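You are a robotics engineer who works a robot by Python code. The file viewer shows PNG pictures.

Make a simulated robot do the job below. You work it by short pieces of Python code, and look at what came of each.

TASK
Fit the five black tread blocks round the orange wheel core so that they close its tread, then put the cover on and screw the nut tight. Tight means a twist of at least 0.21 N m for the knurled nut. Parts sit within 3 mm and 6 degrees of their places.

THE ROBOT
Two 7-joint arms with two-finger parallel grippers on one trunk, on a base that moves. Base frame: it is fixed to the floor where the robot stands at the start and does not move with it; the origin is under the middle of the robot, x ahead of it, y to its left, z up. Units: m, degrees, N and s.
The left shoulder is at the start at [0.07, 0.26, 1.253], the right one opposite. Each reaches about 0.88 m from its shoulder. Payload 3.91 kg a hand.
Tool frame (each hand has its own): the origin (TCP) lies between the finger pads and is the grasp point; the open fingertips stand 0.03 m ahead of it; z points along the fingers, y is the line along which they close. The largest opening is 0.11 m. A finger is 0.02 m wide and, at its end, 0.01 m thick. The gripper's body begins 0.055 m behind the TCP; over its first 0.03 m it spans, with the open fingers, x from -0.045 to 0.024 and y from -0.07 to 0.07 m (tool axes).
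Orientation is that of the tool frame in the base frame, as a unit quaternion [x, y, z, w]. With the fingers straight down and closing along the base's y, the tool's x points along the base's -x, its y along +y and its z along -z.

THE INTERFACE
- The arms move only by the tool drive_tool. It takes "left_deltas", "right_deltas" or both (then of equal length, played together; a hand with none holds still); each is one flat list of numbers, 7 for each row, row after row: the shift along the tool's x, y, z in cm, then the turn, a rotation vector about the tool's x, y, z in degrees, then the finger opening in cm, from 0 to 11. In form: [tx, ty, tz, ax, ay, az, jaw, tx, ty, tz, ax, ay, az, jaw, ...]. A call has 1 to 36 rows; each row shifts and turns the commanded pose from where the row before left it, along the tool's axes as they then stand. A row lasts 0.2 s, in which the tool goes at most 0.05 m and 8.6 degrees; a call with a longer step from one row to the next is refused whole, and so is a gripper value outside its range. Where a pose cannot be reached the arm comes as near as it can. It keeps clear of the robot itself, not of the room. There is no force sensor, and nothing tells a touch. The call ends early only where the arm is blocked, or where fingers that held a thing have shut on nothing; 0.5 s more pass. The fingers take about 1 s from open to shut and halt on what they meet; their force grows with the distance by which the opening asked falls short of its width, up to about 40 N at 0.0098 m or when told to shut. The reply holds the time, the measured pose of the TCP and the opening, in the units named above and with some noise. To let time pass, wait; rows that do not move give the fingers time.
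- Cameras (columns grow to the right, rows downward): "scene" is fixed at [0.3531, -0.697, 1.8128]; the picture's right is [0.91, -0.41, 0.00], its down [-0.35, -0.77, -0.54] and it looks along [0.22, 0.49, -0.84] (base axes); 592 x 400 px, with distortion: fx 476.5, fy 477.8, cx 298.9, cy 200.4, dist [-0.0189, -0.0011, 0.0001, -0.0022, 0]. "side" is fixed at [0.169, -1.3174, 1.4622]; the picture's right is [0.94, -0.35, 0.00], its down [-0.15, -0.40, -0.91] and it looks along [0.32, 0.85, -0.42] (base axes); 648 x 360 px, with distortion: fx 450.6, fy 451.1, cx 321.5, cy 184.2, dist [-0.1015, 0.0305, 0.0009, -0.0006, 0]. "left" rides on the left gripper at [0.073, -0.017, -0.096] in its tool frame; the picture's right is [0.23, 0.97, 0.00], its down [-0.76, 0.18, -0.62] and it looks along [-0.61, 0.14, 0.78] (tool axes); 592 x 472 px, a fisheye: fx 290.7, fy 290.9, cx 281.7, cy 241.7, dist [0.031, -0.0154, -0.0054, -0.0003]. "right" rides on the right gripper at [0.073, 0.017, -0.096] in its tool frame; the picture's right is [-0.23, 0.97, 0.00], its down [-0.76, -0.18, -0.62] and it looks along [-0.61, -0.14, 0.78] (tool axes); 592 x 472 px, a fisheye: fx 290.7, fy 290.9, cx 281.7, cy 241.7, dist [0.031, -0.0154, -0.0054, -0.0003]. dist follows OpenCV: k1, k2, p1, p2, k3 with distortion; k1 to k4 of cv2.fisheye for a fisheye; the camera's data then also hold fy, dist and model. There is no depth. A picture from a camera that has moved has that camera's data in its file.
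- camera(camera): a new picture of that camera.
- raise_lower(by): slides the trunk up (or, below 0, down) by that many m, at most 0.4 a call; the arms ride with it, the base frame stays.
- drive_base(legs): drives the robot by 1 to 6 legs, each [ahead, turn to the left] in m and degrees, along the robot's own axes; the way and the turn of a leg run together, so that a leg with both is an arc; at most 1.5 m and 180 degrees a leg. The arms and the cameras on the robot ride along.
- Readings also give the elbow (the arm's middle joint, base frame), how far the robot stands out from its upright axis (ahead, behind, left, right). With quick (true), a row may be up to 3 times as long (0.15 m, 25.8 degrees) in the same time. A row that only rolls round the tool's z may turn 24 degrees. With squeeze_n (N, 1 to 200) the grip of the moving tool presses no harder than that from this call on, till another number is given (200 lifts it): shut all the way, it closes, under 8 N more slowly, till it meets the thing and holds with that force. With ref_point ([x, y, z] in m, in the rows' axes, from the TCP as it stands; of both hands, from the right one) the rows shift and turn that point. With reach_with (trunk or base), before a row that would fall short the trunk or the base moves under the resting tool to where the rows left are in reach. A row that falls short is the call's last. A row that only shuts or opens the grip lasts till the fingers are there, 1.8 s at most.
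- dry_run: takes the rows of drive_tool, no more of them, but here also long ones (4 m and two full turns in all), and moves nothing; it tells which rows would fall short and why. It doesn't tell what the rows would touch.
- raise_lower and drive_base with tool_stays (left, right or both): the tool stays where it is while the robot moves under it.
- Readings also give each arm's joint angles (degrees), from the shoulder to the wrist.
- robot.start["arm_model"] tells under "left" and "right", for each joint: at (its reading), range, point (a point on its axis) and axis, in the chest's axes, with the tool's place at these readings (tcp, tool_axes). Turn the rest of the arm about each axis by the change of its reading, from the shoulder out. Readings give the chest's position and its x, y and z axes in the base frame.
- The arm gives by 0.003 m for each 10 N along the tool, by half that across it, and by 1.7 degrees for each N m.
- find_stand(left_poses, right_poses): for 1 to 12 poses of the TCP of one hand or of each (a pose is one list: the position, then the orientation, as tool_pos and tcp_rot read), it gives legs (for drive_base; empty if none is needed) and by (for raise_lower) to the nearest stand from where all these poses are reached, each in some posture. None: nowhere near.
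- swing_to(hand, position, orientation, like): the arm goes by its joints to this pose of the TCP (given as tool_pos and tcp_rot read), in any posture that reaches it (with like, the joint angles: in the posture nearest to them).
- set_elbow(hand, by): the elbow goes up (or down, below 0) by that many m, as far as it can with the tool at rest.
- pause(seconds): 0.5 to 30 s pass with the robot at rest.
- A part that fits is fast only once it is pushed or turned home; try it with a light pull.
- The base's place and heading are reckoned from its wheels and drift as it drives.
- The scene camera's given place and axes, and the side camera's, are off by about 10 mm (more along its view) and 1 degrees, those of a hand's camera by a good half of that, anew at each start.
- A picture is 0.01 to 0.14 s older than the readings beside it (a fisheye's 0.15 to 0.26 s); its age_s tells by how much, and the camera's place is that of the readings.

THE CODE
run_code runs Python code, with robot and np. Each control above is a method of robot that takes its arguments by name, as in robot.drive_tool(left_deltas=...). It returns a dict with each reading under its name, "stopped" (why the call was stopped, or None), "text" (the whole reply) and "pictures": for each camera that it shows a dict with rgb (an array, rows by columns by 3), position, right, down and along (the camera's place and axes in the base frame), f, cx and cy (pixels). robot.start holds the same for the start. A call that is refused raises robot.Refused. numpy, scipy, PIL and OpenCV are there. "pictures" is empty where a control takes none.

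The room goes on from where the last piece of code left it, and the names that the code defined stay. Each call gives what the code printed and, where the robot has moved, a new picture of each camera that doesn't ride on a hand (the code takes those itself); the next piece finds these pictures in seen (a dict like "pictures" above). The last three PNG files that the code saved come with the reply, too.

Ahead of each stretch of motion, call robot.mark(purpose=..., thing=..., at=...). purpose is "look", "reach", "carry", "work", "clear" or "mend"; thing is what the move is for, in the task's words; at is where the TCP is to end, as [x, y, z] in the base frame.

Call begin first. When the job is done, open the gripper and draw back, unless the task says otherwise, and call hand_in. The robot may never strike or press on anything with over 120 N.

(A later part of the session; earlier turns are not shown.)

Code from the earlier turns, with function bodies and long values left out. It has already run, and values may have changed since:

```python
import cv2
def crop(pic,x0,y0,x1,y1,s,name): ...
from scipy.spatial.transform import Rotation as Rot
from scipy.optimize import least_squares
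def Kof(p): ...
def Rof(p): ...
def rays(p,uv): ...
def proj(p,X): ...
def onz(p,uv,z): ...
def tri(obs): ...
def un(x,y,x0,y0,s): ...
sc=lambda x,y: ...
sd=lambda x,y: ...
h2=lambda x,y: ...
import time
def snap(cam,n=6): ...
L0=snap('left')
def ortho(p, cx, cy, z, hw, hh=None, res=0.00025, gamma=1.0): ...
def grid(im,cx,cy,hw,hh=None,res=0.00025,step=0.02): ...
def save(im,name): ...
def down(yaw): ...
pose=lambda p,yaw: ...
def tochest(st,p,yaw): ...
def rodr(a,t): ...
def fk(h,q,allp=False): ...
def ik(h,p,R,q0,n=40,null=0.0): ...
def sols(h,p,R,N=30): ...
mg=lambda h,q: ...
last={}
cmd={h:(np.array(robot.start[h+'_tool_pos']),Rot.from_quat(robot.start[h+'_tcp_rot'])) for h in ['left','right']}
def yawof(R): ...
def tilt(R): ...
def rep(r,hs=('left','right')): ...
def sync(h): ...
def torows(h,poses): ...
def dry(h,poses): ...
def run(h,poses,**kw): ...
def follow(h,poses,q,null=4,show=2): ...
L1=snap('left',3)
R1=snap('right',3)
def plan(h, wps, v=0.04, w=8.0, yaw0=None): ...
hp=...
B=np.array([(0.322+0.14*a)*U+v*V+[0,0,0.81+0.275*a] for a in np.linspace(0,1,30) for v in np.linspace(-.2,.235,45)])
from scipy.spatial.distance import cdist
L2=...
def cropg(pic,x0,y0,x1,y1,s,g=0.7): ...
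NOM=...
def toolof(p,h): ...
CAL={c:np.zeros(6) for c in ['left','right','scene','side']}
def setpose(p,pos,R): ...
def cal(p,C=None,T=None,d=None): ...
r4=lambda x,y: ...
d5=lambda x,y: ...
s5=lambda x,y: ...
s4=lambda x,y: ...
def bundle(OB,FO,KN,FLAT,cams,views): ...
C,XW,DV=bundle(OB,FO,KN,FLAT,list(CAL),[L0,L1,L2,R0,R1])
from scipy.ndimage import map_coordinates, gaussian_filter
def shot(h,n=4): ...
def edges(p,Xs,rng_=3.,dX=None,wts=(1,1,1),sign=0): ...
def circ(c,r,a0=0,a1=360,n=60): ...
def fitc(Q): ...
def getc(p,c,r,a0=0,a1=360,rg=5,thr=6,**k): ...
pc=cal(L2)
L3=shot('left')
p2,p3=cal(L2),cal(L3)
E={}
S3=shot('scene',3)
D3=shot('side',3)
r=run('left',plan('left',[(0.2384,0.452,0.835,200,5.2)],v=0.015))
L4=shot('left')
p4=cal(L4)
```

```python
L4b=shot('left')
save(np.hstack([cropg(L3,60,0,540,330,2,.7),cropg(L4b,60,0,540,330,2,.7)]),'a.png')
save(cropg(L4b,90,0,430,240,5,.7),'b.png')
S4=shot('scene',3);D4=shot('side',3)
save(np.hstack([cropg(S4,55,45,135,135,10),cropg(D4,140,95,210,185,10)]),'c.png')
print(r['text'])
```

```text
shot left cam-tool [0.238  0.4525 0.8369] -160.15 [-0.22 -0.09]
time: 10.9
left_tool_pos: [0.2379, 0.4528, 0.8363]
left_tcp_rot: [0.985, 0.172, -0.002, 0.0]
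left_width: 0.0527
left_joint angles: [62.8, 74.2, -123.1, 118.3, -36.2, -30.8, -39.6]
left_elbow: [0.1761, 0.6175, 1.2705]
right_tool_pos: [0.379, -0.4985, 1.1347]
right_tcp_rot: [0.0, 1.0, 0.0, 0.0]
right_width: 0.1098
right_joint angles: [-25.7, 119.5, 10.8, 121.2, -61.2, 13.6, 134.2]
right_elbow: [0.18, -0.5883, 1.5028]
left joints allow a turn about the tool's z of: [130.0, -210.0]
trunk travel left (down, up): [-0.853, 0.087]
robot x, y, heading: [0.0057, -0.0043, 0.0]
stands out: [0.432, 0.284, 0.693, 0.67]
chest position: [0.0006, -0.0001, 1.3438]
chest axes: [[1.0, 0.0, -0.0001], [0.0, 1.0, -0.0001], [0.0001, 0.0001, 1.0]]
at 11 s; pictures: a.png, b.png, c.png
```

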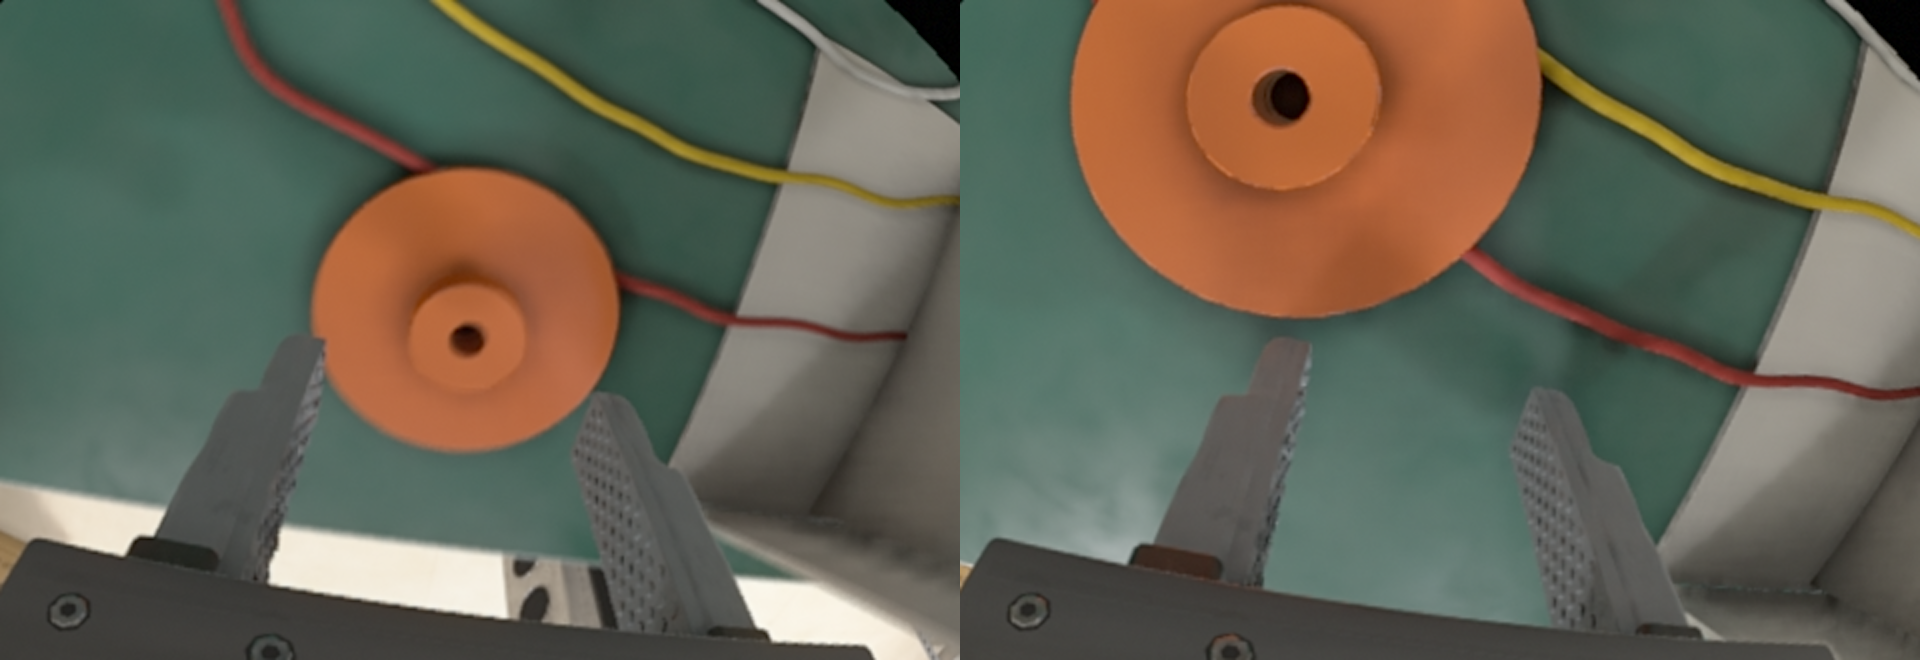

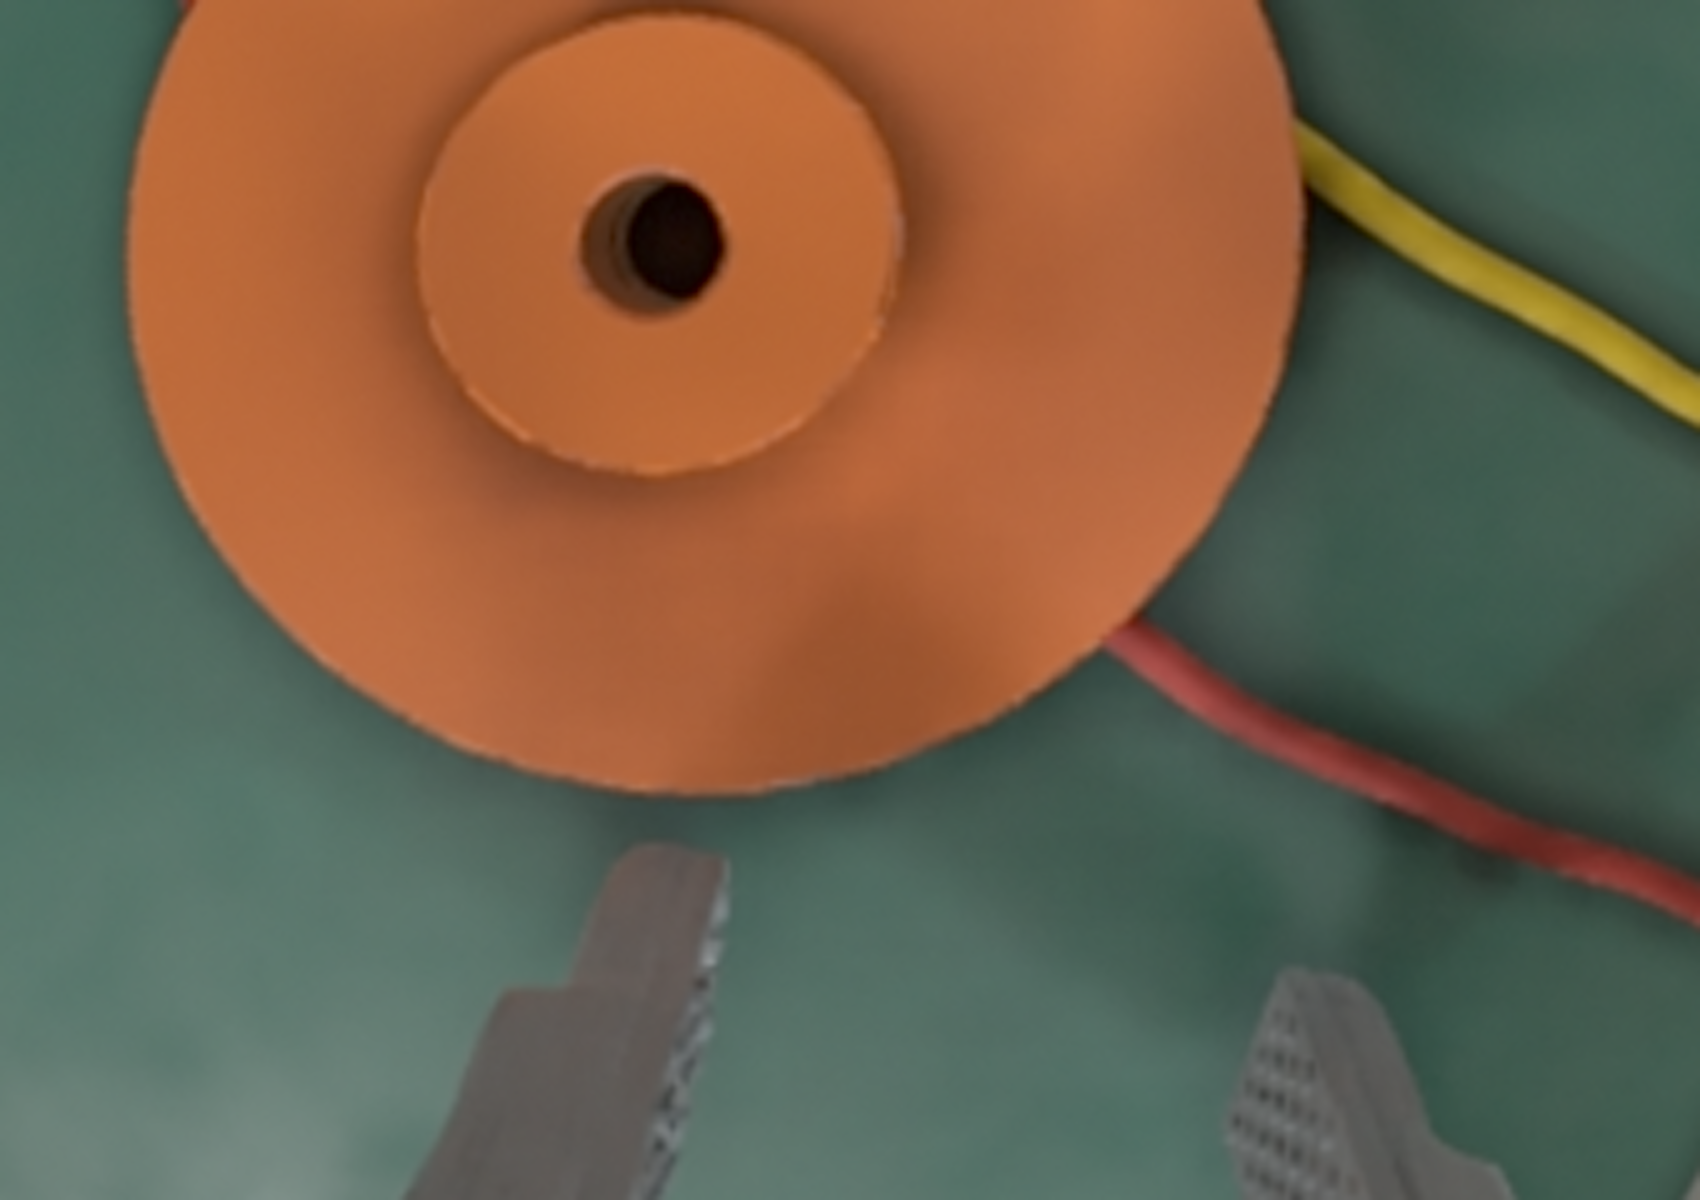

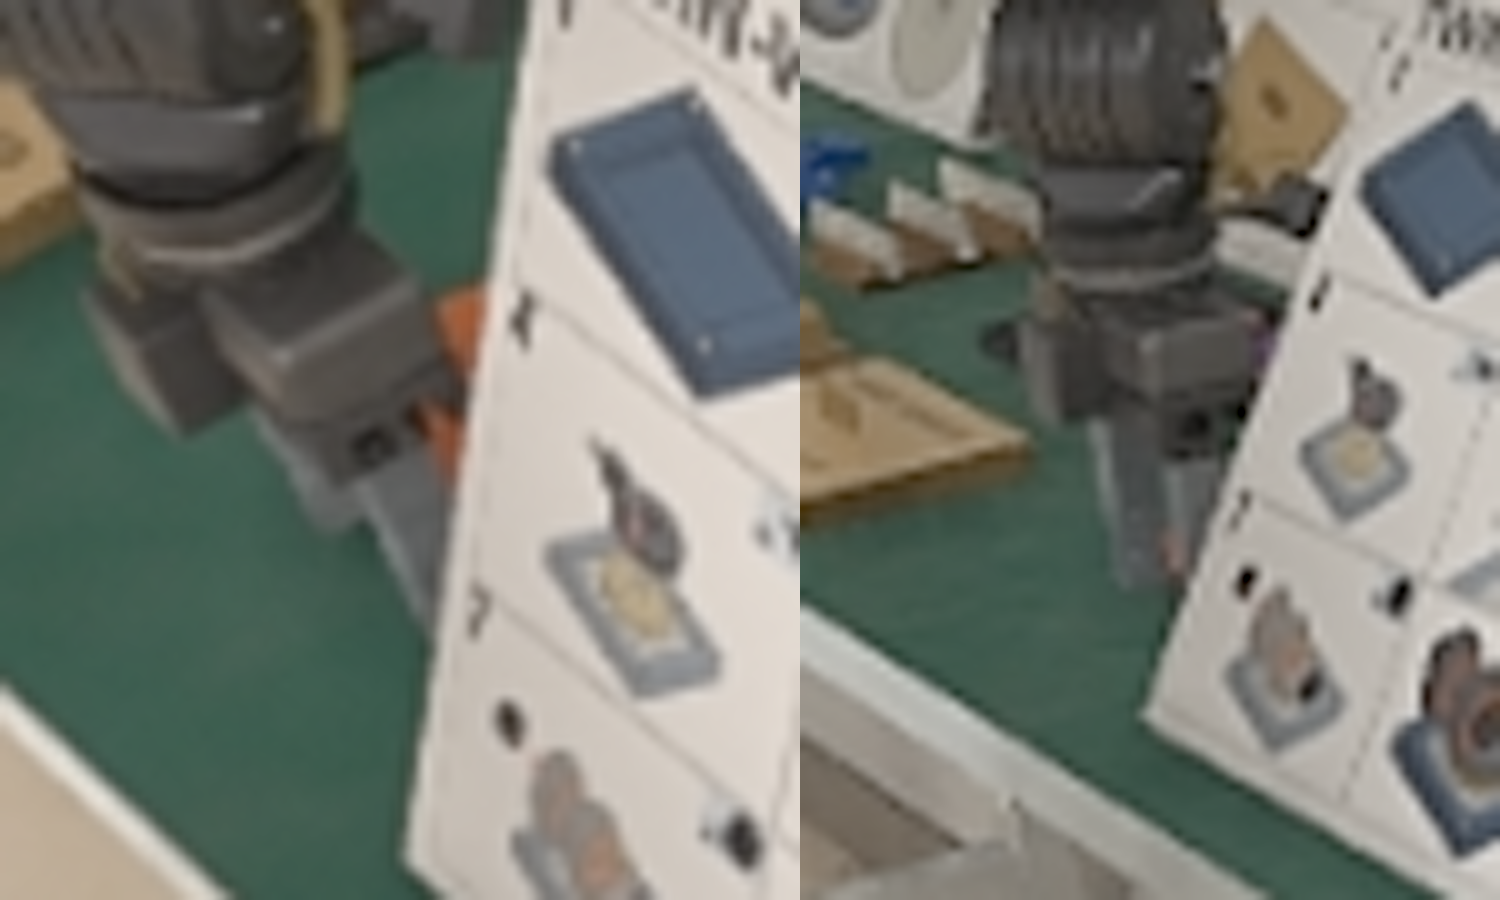

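```python
p4=cal(L4b)
ims=[grid(ortho(cal(p),0.30,0.43,0.804,0.13,0.15,0.0005,0.7),0.30,0.43,0.13,0.15,0.0005,0.02) for p in (L2,L3,L4b)]
save(np.hstack(ims),'a.png')
def fit3(p,e,r,x0):
    d=rays(p,e);o=p['position']
    def f(x):
        n=np.array([x[3],x[4],1]);t=((x[:3]-o)@n)/(d@n);return np.linalg.norm(o+d*t[:,None]-x[:3],axis=1)-r
    s=least_squares(f,x0,loss='cauchy',f_scale=0.0002);return s.x,np.median(np.abs(s.fun))
c=onz(p4,un(655,245,90,0,5),.82)[0];print(c)
for nm,z,r_,rg in [('hub',.82,.0175,6),('disc',.806,.049,10),('hole',.82,.0053,3)]:
    e,x,m=getc(p4,[c[0],c[1],z],r_,rg=rg);e=e[e[:,1]>2];E[nm,4]=e;print(nm,len(e),x,m)
    for t0 in [(0,0),(.1,.1),(-.1,-.1)]:print('   ',fit3(p4,e,x[2],[x[0],x[1],z,*t0]))
print([p['sd'] for p in (L0,L1,L2,L3,L4,L4b,R1)])
```

```text
[0.2844 0.5103 0.82  ]
hub 60 [0.2843 0.5105 0.0173] 0.00011708925760163004
    (array([ 0.2846,  0.5105,  0.8193,  0.1273, -0.0538]), np.float64(5.89736544960931e-05))
    (array([ 0.2846,  0.5105,  0.8193,  0.1273, -0.0538]), np.float64(5.897361944890746e-05))
    (array([ 0.2844,  0.5099,  0.8192,  0.0721, -0.2767]), np.float64(5.847549029113809e-05))
disc 39 [0.2843 0.5113 0.0491] 7.439762397792177e-05
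    (array([ 0.2845,  0.511 ,  0.8056,  0.017 , -0.0165]), np.float64(5.6077366380372085e-05))
    (array([ 0.2845,  0.511 ,  0.8056,  0.017 , -0.0165]), np.float64(5.607906977671967e-05))
    (array([ 0.2845,  0.511 ,  0.8056,  0.017 , -0.0165]), np.float64(5.607959270431673e-05))
hole 60 [0.2843 0.5106 0.0052] 3.602066904680569e-05
    (array([ 0.2843,  0.5105,  0.8205, -0.0496,  0.0149]), np.float64(3.2221077653818084e-05))
    (array([ 0.2843,  0.5105,  0.8205, -0.0496,  0.0149]), np.float64(3.222120361024523e-05))
    (array([ 0.2843,  0.5105,  0.8205, -0.0496,  0.0149]), np.float64(3.2221238790848886e-05))
[5.460519790649414, 2.3864266872406006, 0.9746760129928589, 2.5240845680236816, 3.0314366817474365, 3.3096256256103516, 4.218315601348877]
at 11 s; pictures: a.png
```

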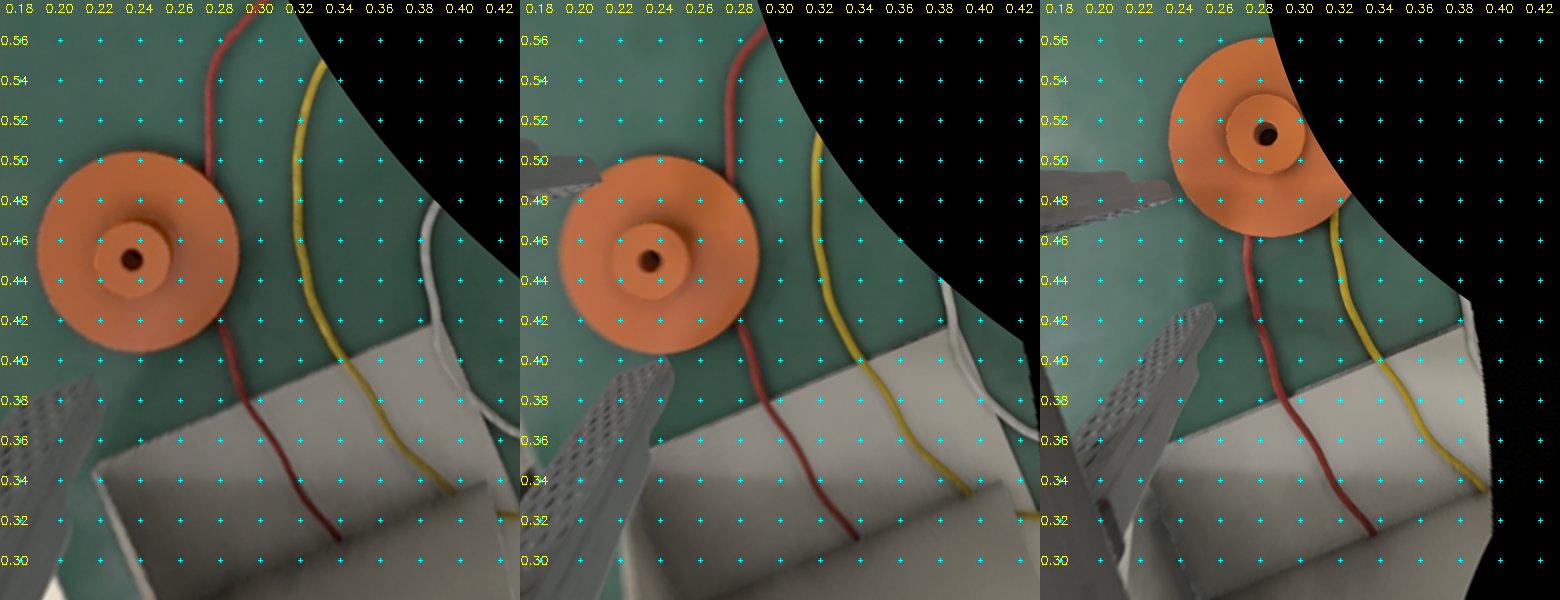

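```python
def snap(cam,n=4):
    ps=[robot.camera(camera=cam)['pictures'][cam] for i in range(n)]
    p=dict(ps[-1]); p['rgb']=np.mean([q['rgb'].astype(np.float32) for q in ps],0)
    g=[cv2.cvtColor(q['rgb'],cv2.COLOR_RGB2GRAY) for q in ps]
    f0=cv2.goodFeaturesToTrack(g[-1][:260],60,0.02,8)
    mv=[float(np.percentile(np.linalg.norm(cv2.calcOpticalFlowPyrLK(g[-1],np.clip(x*(g[-1].mean()/x.mean()),0,255).astype(np.uint8),f0,None)[0]-f0,axis=2),70)) for x in g[:-1]]
    p['mv']=np.round(mv,2);p['psd']=np.std([q['position'] for q in ps],0)
    if cam in ('left','right'):print('frame drift',p['mv'],p['psd'])
    return p
def settle(h):
    time.sleep(1.0);robot.camera(camera=h);time.sleep(0.3)
robot.mark(purpose='mend',thing='cover',at=[0.2843,0.5098,0.866])
ps=plan('left',[(0.2384,0.452,0.853,200,5.8,0.015),(0.26,0.479,0.872,200,6.0,0.025),(0.2843,0.5098,0.866,200,6.0,0.025)])
t=robot.dry_run(left_deltas=torows('left',ps))['text'];print(t)
if 'every row' in t:
    r=run('left',ps);settle('left');L5=shot('left');save(cropg(L5,100,40,480,340,4,.7),'a.png')
    p5=cal(L5)
    for nm,z,r_ in [('hub',.82,.0173),('disc',.806,.0491),('hole',.82,.0052)]:
        e,x,m=getc(p5,[.2843,.5106,z],r_,rg=5 if nm!='hole' else 4);E[nm,5]=e
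        for zz in np.arange(z-.006,z+.007,.003):
            print(nm,round(zz,3),*[(fitc(onz(p,E[nm,k],zz))[0]*1000).round(2) for k,p in [(4,p4),(5,p5)]])
```

```text
every row is in reach
t 12.4 stopped None
left [0.2848, 0.5094, 0.8675] yaw -160.30 tilt [-0.32 -0.17] w 0.06 q [69.7, 79.0, -118.1, 111.2, -45.2, -19.0, -44.9] | cmd [0.2843 0.5098 0.866 ] -160.00
frame drift [0.04 0.05 0.04] [0. 0. 0.]
shot left cam-tool [0.2842 0.5098 0.8658] -160.14 [-0.18 -0.23]
hub 0.814 [283.7  511.54  18.24] [284.01 512.48  18.12]
hub 0.817 [284.02 511.04  17.76] [285.22 513.24  17.74]
hub 0.82 [284.33 510.53  17.29] [286.42 514.01  17.37]
hub 0.823 [284.64 510.03  16.81] [287.63 514.77  16.99]
hub 0.826 [284.95 509.53  16.34] [288.83 515.54  16.62]
disc 0.8 [283.73 512.26  51.49] [283.57 512.37  51.41]
disc 0.803 [284.01 511.79  50.29] [284.68 513.07  50.44]
disc 0.806 [284.29 511.33  49.1 ] [285.79 513.77  49.47]
disc 0.809 [284.57 510.86  47.9 ] [286.9  514.47  48.5 ]
disc 0.812 [284.84 510.4   46.7 ] [288.01 515.16  47.53]
hole 0.814 [283.67 511.59   5.5 ] [283.98 512.5    5.5 ]
hole 0.817 [283.98 511.09   5.35] [285.19 513.27   5.39]
hole 0.82 [284.29 510.59   5.21] [286.39 514.03   5.27]
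hole 0.823 [284.61 510.08   5.07] [287.6  514.79   5.16]
hole 0.826 [284.92 509.58   4.93] [288.81 515.55   5.04]
at 12 s; pictures: scene, side, a.png
```

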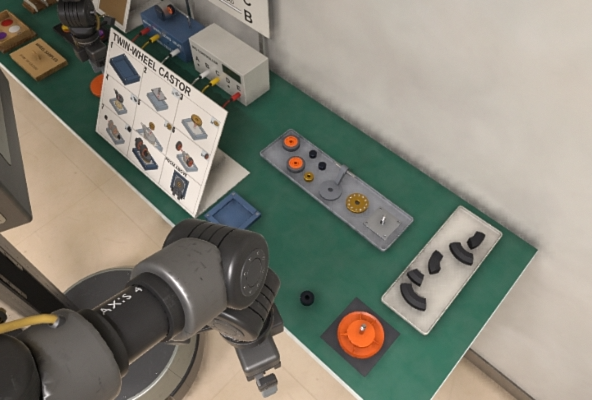

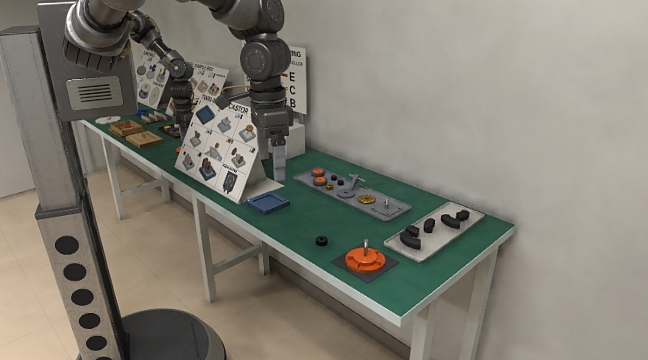

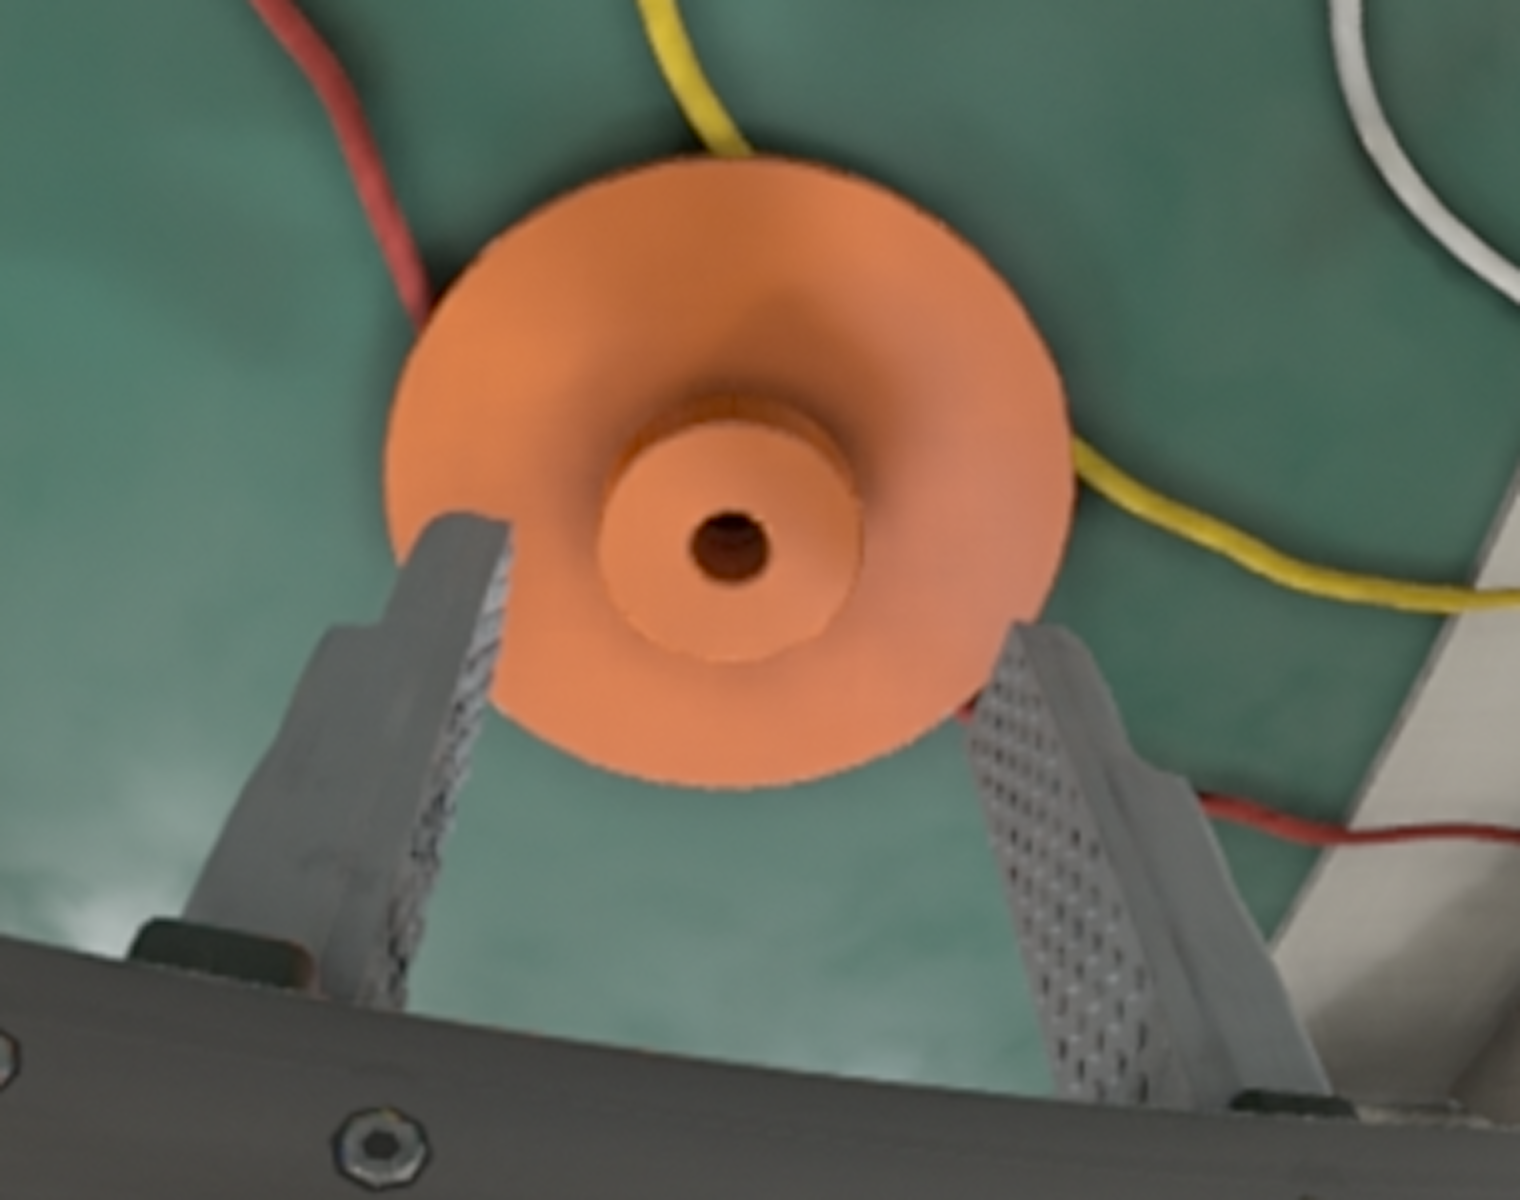

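```python
robot.mark(purpose='reach',thing='cover',at=[0.2838,0.512,0.8325])
r=run('left',plan('left',[(0.2838,0.512,0.8325,200,5.4)],v=0.012))
settle('left');L6=shot('left');save(cropg(L6,100,40,480,340,4,.7),'a.png')
p6=cal(L6)
for nm,z,r_ in [('hub',.812,.0184),('disc',.800,.0514),('hole',.812,.0055)]:
    e,x,m=getc(p6,[.2835,.512,z],r_,rg=4);E[nm,6]=e
    for zz in np.arange(z-.003,z+.004,.003):
        print(nm,round(zz,3),*[(fitc(onz(p,E[nm,k],zz))[0]*1000).round(2) for k,p in [(4,p4),(5,p5),(6,p6)]])
```

```text
t 13.5 stopped None
left [0.283, 0.5109, 0.8372] yaw -160.30 tilt [0. 0.] w 0.0545 q [65.2, 76.1, -118.9, 106.6, -39.2, -18.8, -47.0] | cmd [0.2838 0.512  0.8325] -160.00
frame drift [0.04 0.03 0.03] [0. 0. 0.]
shot left cam-tool [0.2832 0.5124 0.838 ] -160.29 [-0.02 -0.05]
hub 0.809 [283.19 512.38  19.03] [282.   511.2   18.74] [280.02 508.57  18.94]
hub 0.812 [283.5  511.88  18.56] [283.21 511.97  18.37] [281.51 509.62  18.48]
hub 0.815 [283.81 511.37  18.08] [284.41 512.73  17.99] [283.01 510.67  18.01]
disc 0.797 [283.46 512.72  52.69] [282.46 511.67  52.38] [280.59 509.41  52.8 ]
disc 0.8 [283.73 512.26  51.49] [283.57 512.37  51.41] [281.94 510.35  51.61]
disc 0.803 [284.01 511.79  50.29] [284.68 513.07  50.44] [283.28 511.29  50.42]
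hole 0.809 [283.15 512.43   5.74] [281.97 511.23   5.69] [279.82 508.78   5.76]
hole 0.812 [283.46 511.93   5.59] [283.18 511.99   5.58] [281.32 509.82   5.62]
hole 0.815 [283.77 511.43   5.45] [284.38 512.76   5.46] [282.82 510.87   5.47]
at 14 s; pictures: scene, side, a.png
```

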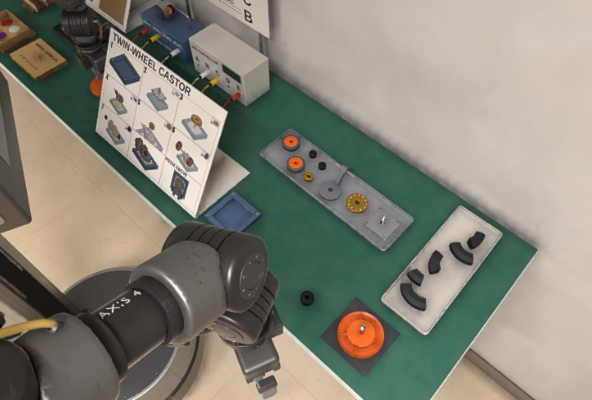

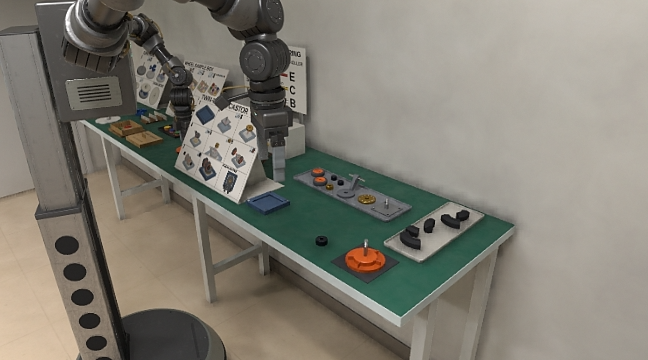

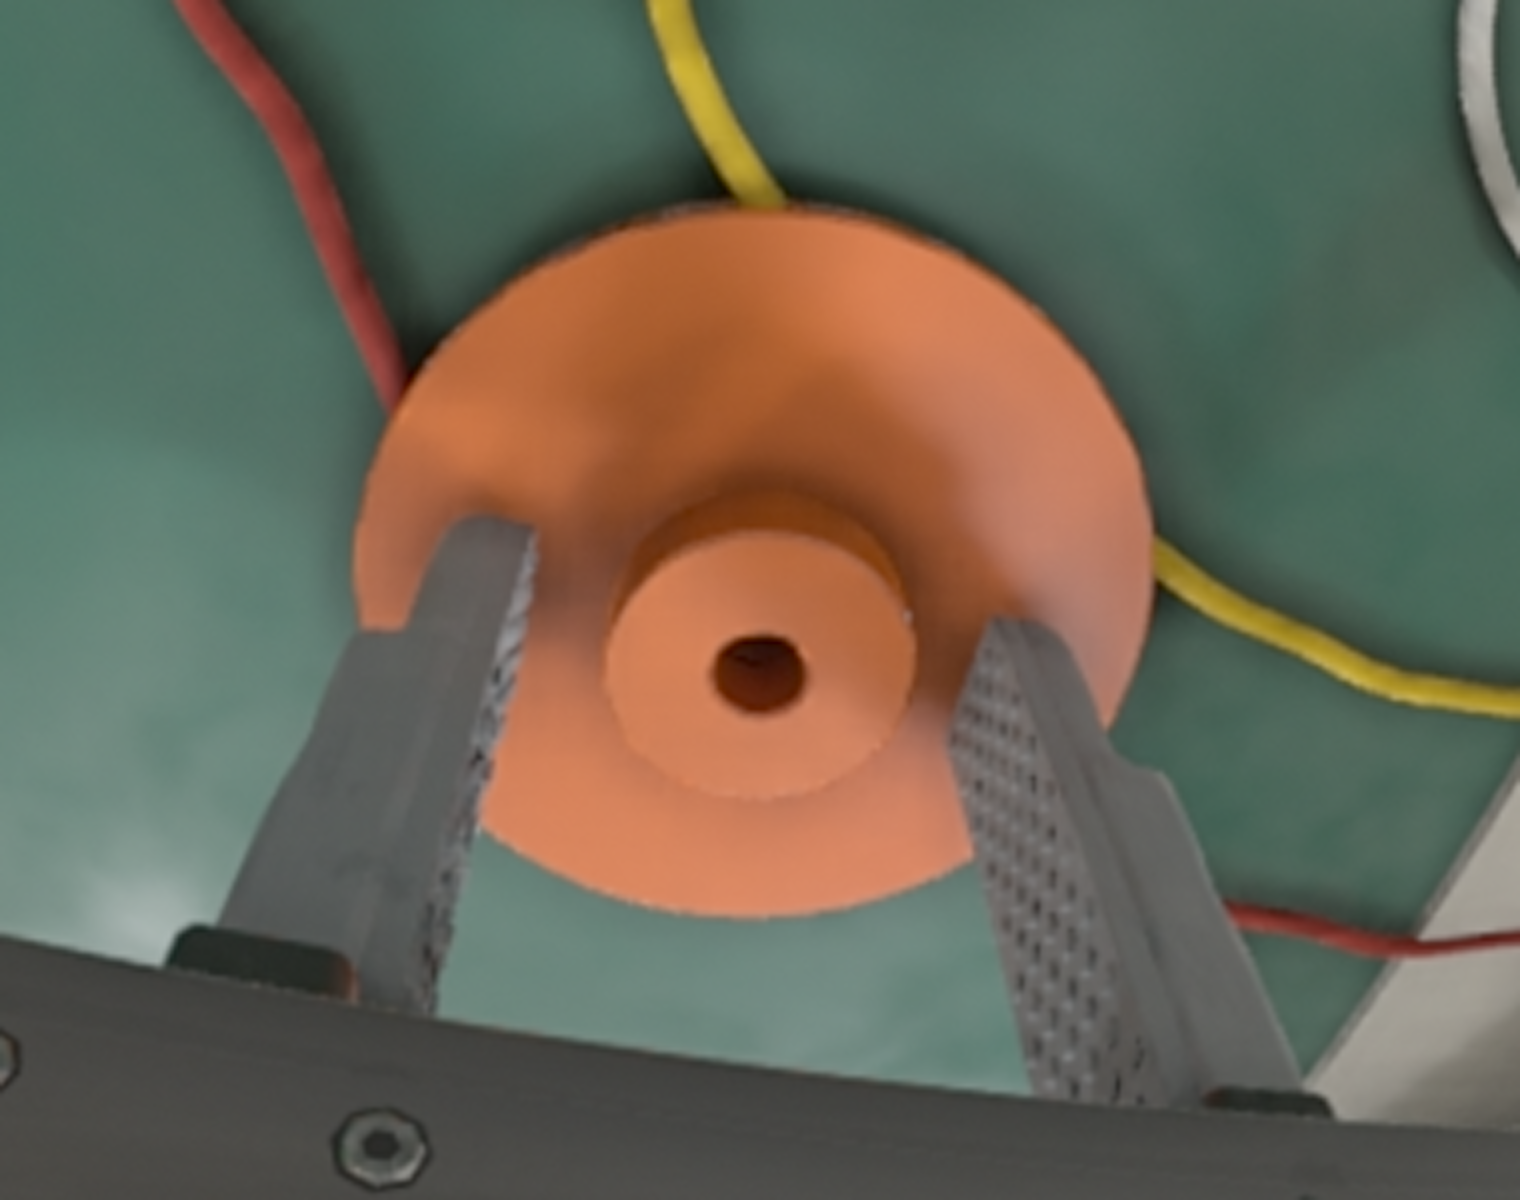

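```python
print(r['text'])
r=robot.pause(seconds=0.5);print(r['text']);rep(r,['left'])
L7=shot('left');p7=cal(L7)
for nm,z,r_ in [('hub',.812,.0184),('disc',.800,.0514),('hole',.812,.0055)]:
    e,x,m=getc(p7,[.2825,.511,z],r_,rg=5);print(nm,x*1000)
save(cropg(L7,180,130,400,280,7,.8),'a.png')
```

```text
time: 13.5
left_tool_pos: [0.283, 0.5109, 0.8372]
left_tcp_rot: [0.985, 0.171, 0.0, 0.0]
left_width: 0.0545
left_joint angles: [65.2, 76.1, -118.9, 106.6, -39.2, -18.8, -47.0]
left_elbow: [0.1712, 0.6194, 1.2802]
right_tool_pos: [0.3775, -0.5006, 1.1344]
right_tcp_rot: [0.0, 1.0, 0.001, 0.001]
right_width: 0.1098
right_joint angles: [-25.8, 119.5, 10.8, 121.2, -61.2, 13.5, 134.2]
right_elbow: [0.1814, -0.5885, 1.4991]
left joints allow a turn about the tool's z of: [130.0, -220.0]
trunk travel left (down, up): [-0.853, 0.087]
robot x, y, heading: [0.0057, -0.0043, 0.0]
stands out: [0.431, 0.284, 0.691, 0.673]
chest position: [-0.0014, -0.0027, 1.3436]
chest axes: [[1.0, 0.0001, 0.0013], [-0.0001, 1.0, 0.0019], [-0.0013, -0.0019, 1.0]]
time: 14.0
left_tool_pos: [0.283, 0.511, 0.8372]
left_tcp_rot: [0.985, 0.171, 0.0, 0.0]
left_width: 0.0545
left_joint angles: [65.2, 76.1, -118.9, 106.7, -39.3, -18.9, -47.0]
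left_elbow: [0.1712, 0.6194, 1.2802]
right_tool_pos: [0.3779, -0.5001, 1.1344]
right_tcp_rot: [0.0, 1.0, 0.001, 0.0]
right_width: 0.1098
right_joint angles: [-25.7, 119.5, 10.8, 121.2, -61.2, 13.6, 134.2]
right_elbow: [0.1814, -0.5885, 1.4991]
trunk travel left (down, up): [-0.853, 0.087]
robot x, y, heading: [0.0057, -0.0043, 0.0]
stands out: [0.431, 0.284, 0.692, 0.672]
chest position: [-0.0015, -0.001, 1.3428]
chest axes: [[1.0, 0.0001, 0.0009], [-0.0001, 1.0, 0.0014], [-0.0009, -0.0014, 1.0]]
t 14.0 stopped None
left [0.283, 0.511, 0.8372] yaw -160.30 tilt [0. 0.] w 0.0545 q [65.2, 76.1, -118.9, 106.7, -39.3, -18.9, -47.0] | cmd [0.2838 0.512  0.8325] -160.00
frame drift [0.03 0.03 0.03] [0. 0. 0.]
shot left cam-tool [0.2832 0.5125 0.838 ] -160.29 [-0.04 -0.07]
hub [281.5433 509.7664  18.4944]
disc [281.8163 510.3655  51.6631]
hole [281.343  509.9452   5.6198]
at 14 s; pictures: scene, side, a.png
```

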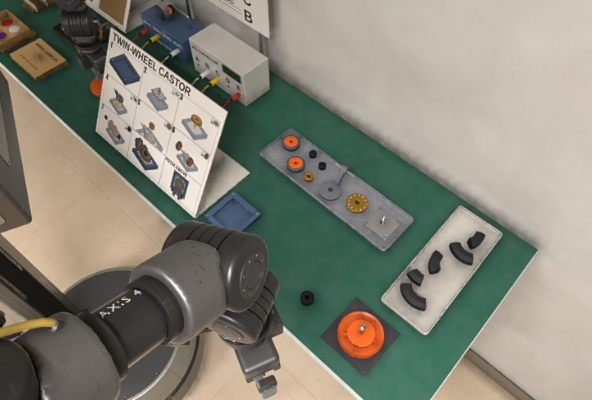

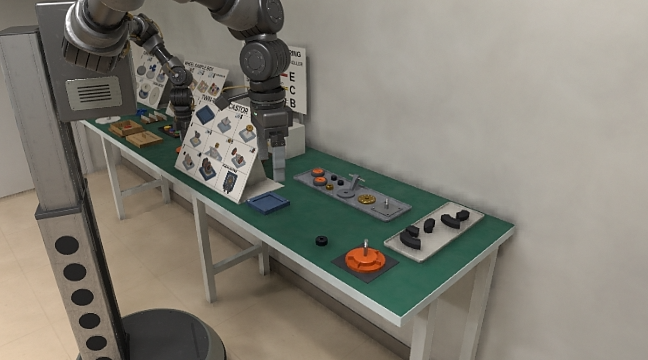

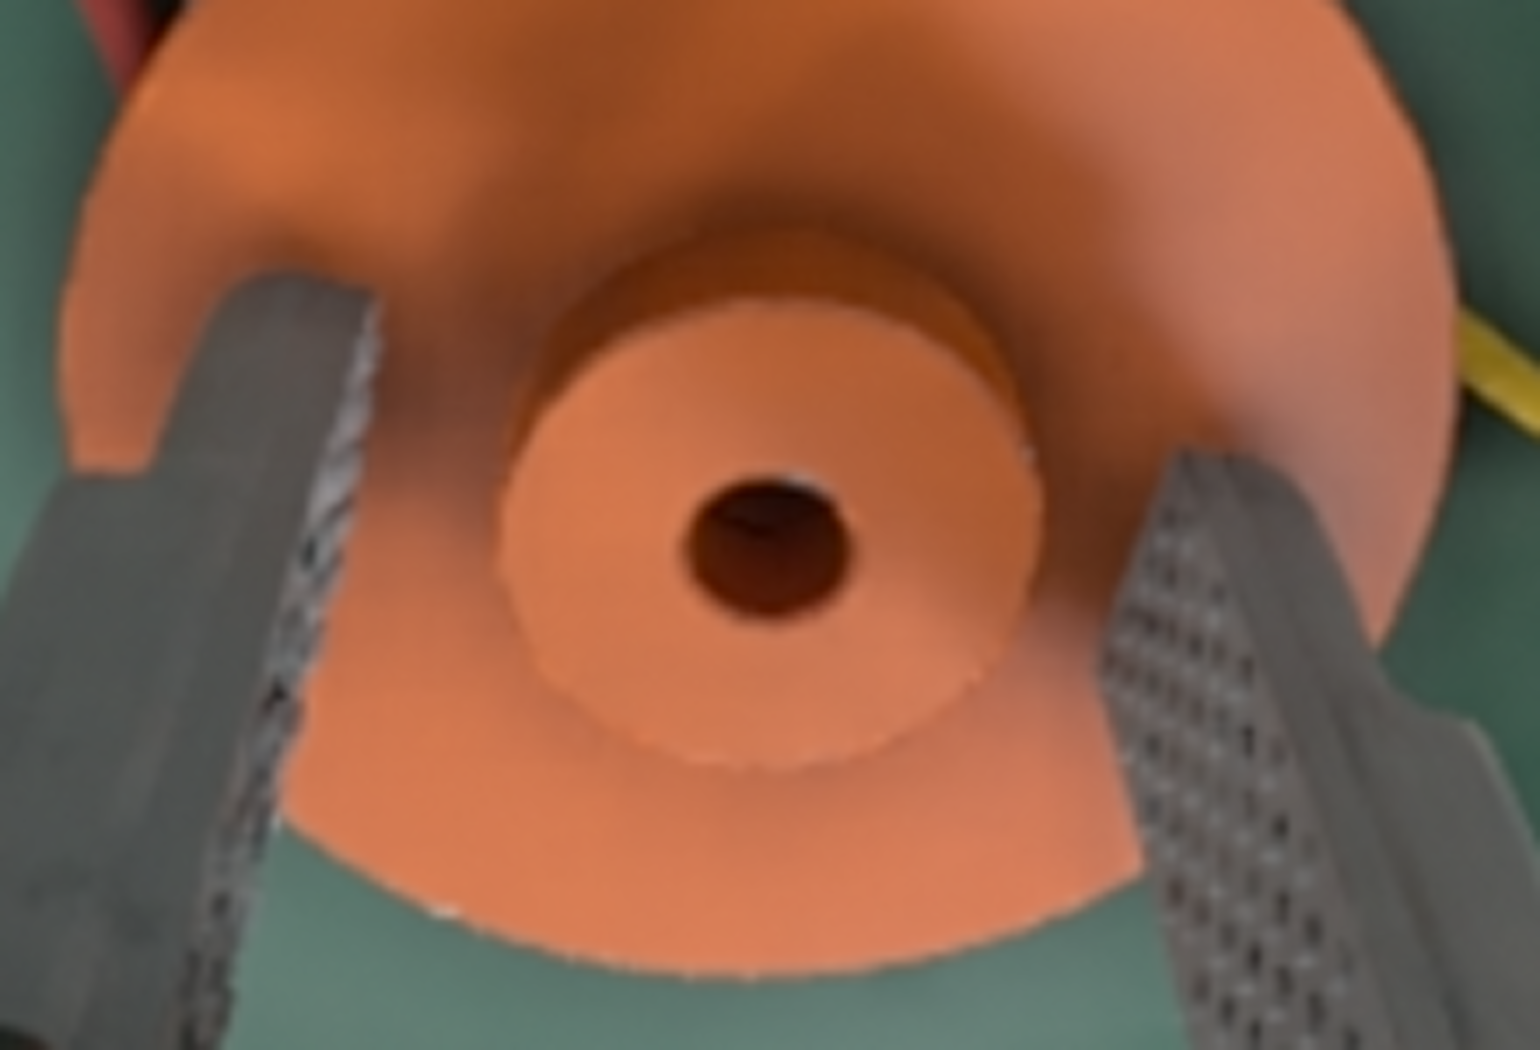

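```python
def hold(h,j,n=1,pose_=None):
    p,R=pose_ or cmd[h];return [(p,R,j)]*n
robot.mark(purpose='reach',thing='cover',at=[0.2843,0.512,0.8388])
ps=plan('left',[(0.2843,0.512,0.8388,200,5.4)],v=0.012);ps+=hold('left',0,1,ps[-1][:2])
r=run('left',ps,squeeze_n=25);print(r['chest axes'])
settle('left');L8=shot('left');p8=cal(L8)
save(cropg(L8,160,80,420,300,5,.8),'a.png')
for nm,z,r_ in [('hub',.815,.018),('disc',.803,.0504),('hole',.815,.0055)]:
    e,x,m=getc(p8,[.2835,.5115,z],r_,rg=5);print(nm,x*1000);E[nm,8]=e
```

```text
t 15.7 stopped None
left [0.2836, 0.5127, 0.8392] yaw -160.19 tilt [-0.09 -0.13] w 0.0352 q [65.5, 76.3, -118.6, 107.1, -39.9, -18.9, -46.7] | cmd [0.2843 0.512  0.8388] -160.00
[[1.0, 0.0, -0.0001], [0.0, 1.0, 0.0], [0.0001, 0.0, 1.0]]
frame drift [0.04 0.04 0.04] [0. 0. 0.]
shot left cam-tool [0.2846 0.5115 0.8393] -160.17 [-0.13 -0.17]
hub [282.808  510.6716  17.9977]
disc [283.0074 511.3163  50.6897]
hole [282.5527 510.8411   5.607 ]
at 16 s; pictures: scene, side, a.png
```

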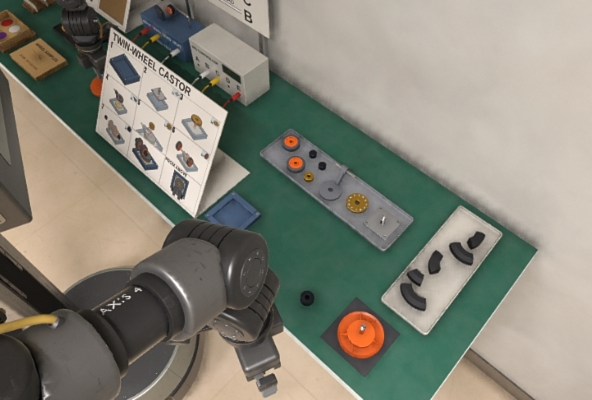

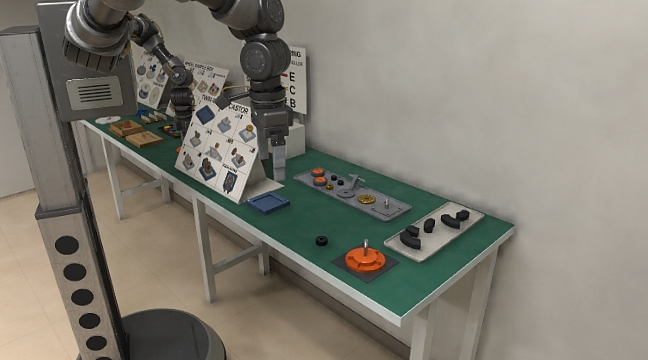

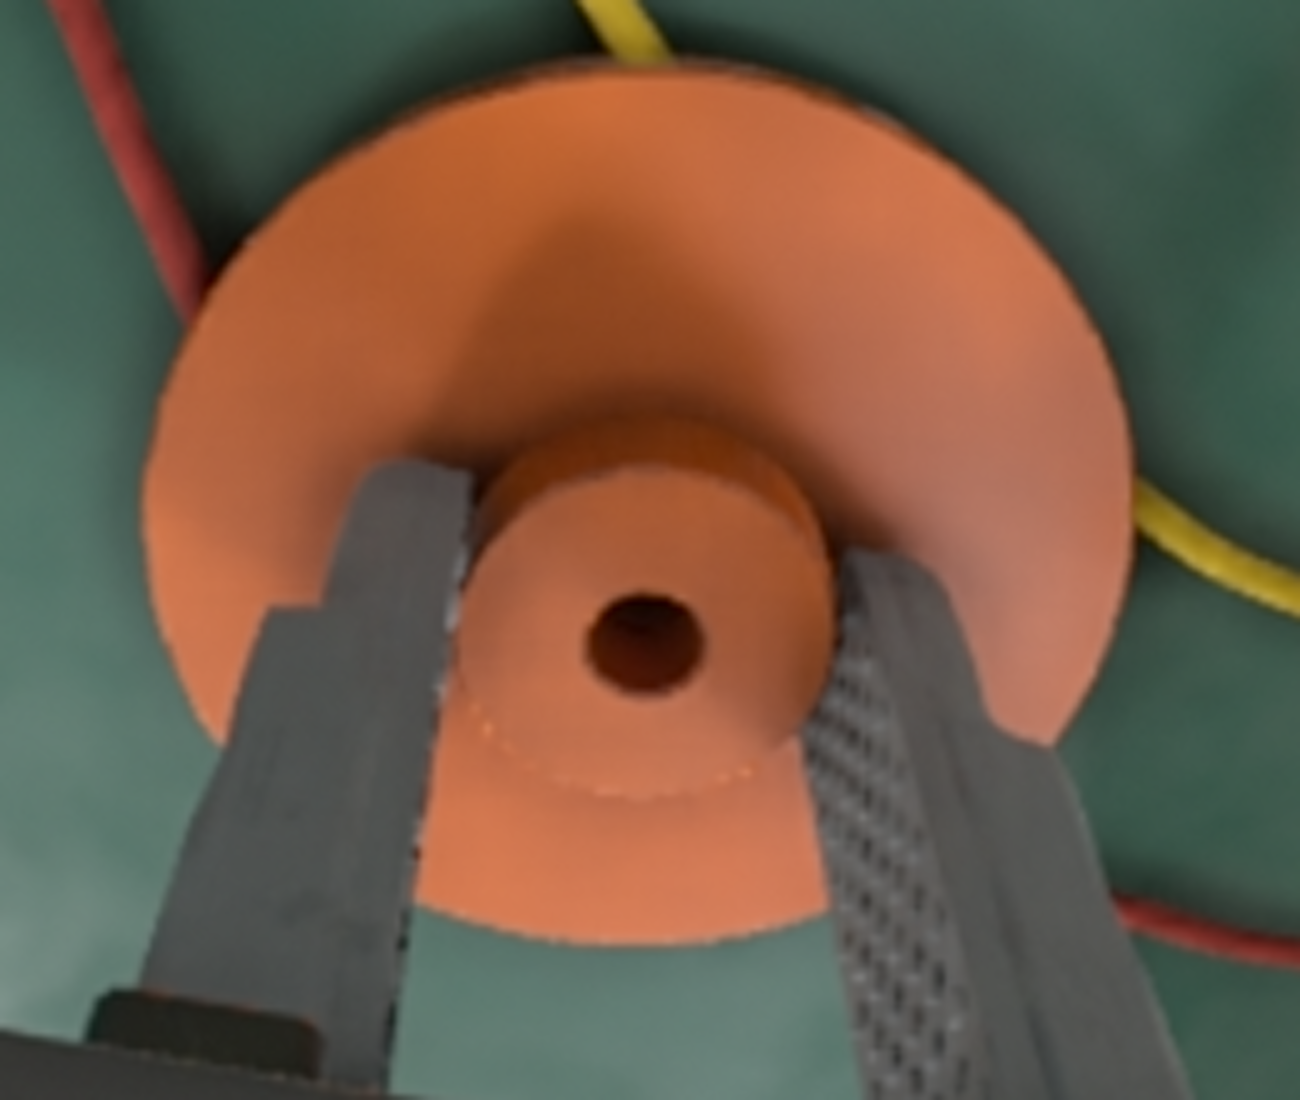

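```python
ps=plan('left',[(0.2843,0.514,0.88,200,0,0.02),(0.295,0.525,0.98,200,0,0,(5,-2)),(0.34,0.53,1.09,195,0,0,(17,-9)),(0.41,0.46,1.19,185,0,0,(27,-18)),(0.44,0.31,1.195,175,0,0,(13,-15)),(0.39,0.20,1.18,170,0)])
hc=np.r_[hp,circ([0,0,0.042],0.051,n=24)]
t=robot.dry_run(left_deltas=torows('left',ps))['text'];print(t,len(ps),np.array([cdist(p+R.apply(hc),B).min() for p,R,j in ps]).round(3))
if 'every row' in t:
    robot.mark(purpose='carry',thing='cover',at=[0.39,0.20,1.18])
    r=run('left',ps)
    L9=shot('left');save(np.hstack([cropg(L8,160,80,420,300,3,.8),cropg(L9,160,80,420,300,3,.8)]),'a.png')
```

```text
every row is in reach 19 [0.056 0.059 0.061 0.062 0.065 0.069 0.074 0.08  0.072 0.072 0.08  0.081 0.077 0.071 0.065 0.059 0.054 0.054 0.053]
t 20.1 stopped None
left [0.3892, 0.2022, 1.1795] yaw 170.36 tilt [ 0.09 -0.35] w 0.0352 q [120.3, 31.5, -107.0, 135.9, -70.9, 17.3, 3.6] | cmd [0.39 0.2  1.18] 170.00
frame drift [0.04 0.01 0.02] [0. 0. 0.]
shot left cam-tool [0.3896 0.2016 1.1787] 170.09 [ 0.11 -0.31]
at 20 s; pictures: scene, side, a.png
```

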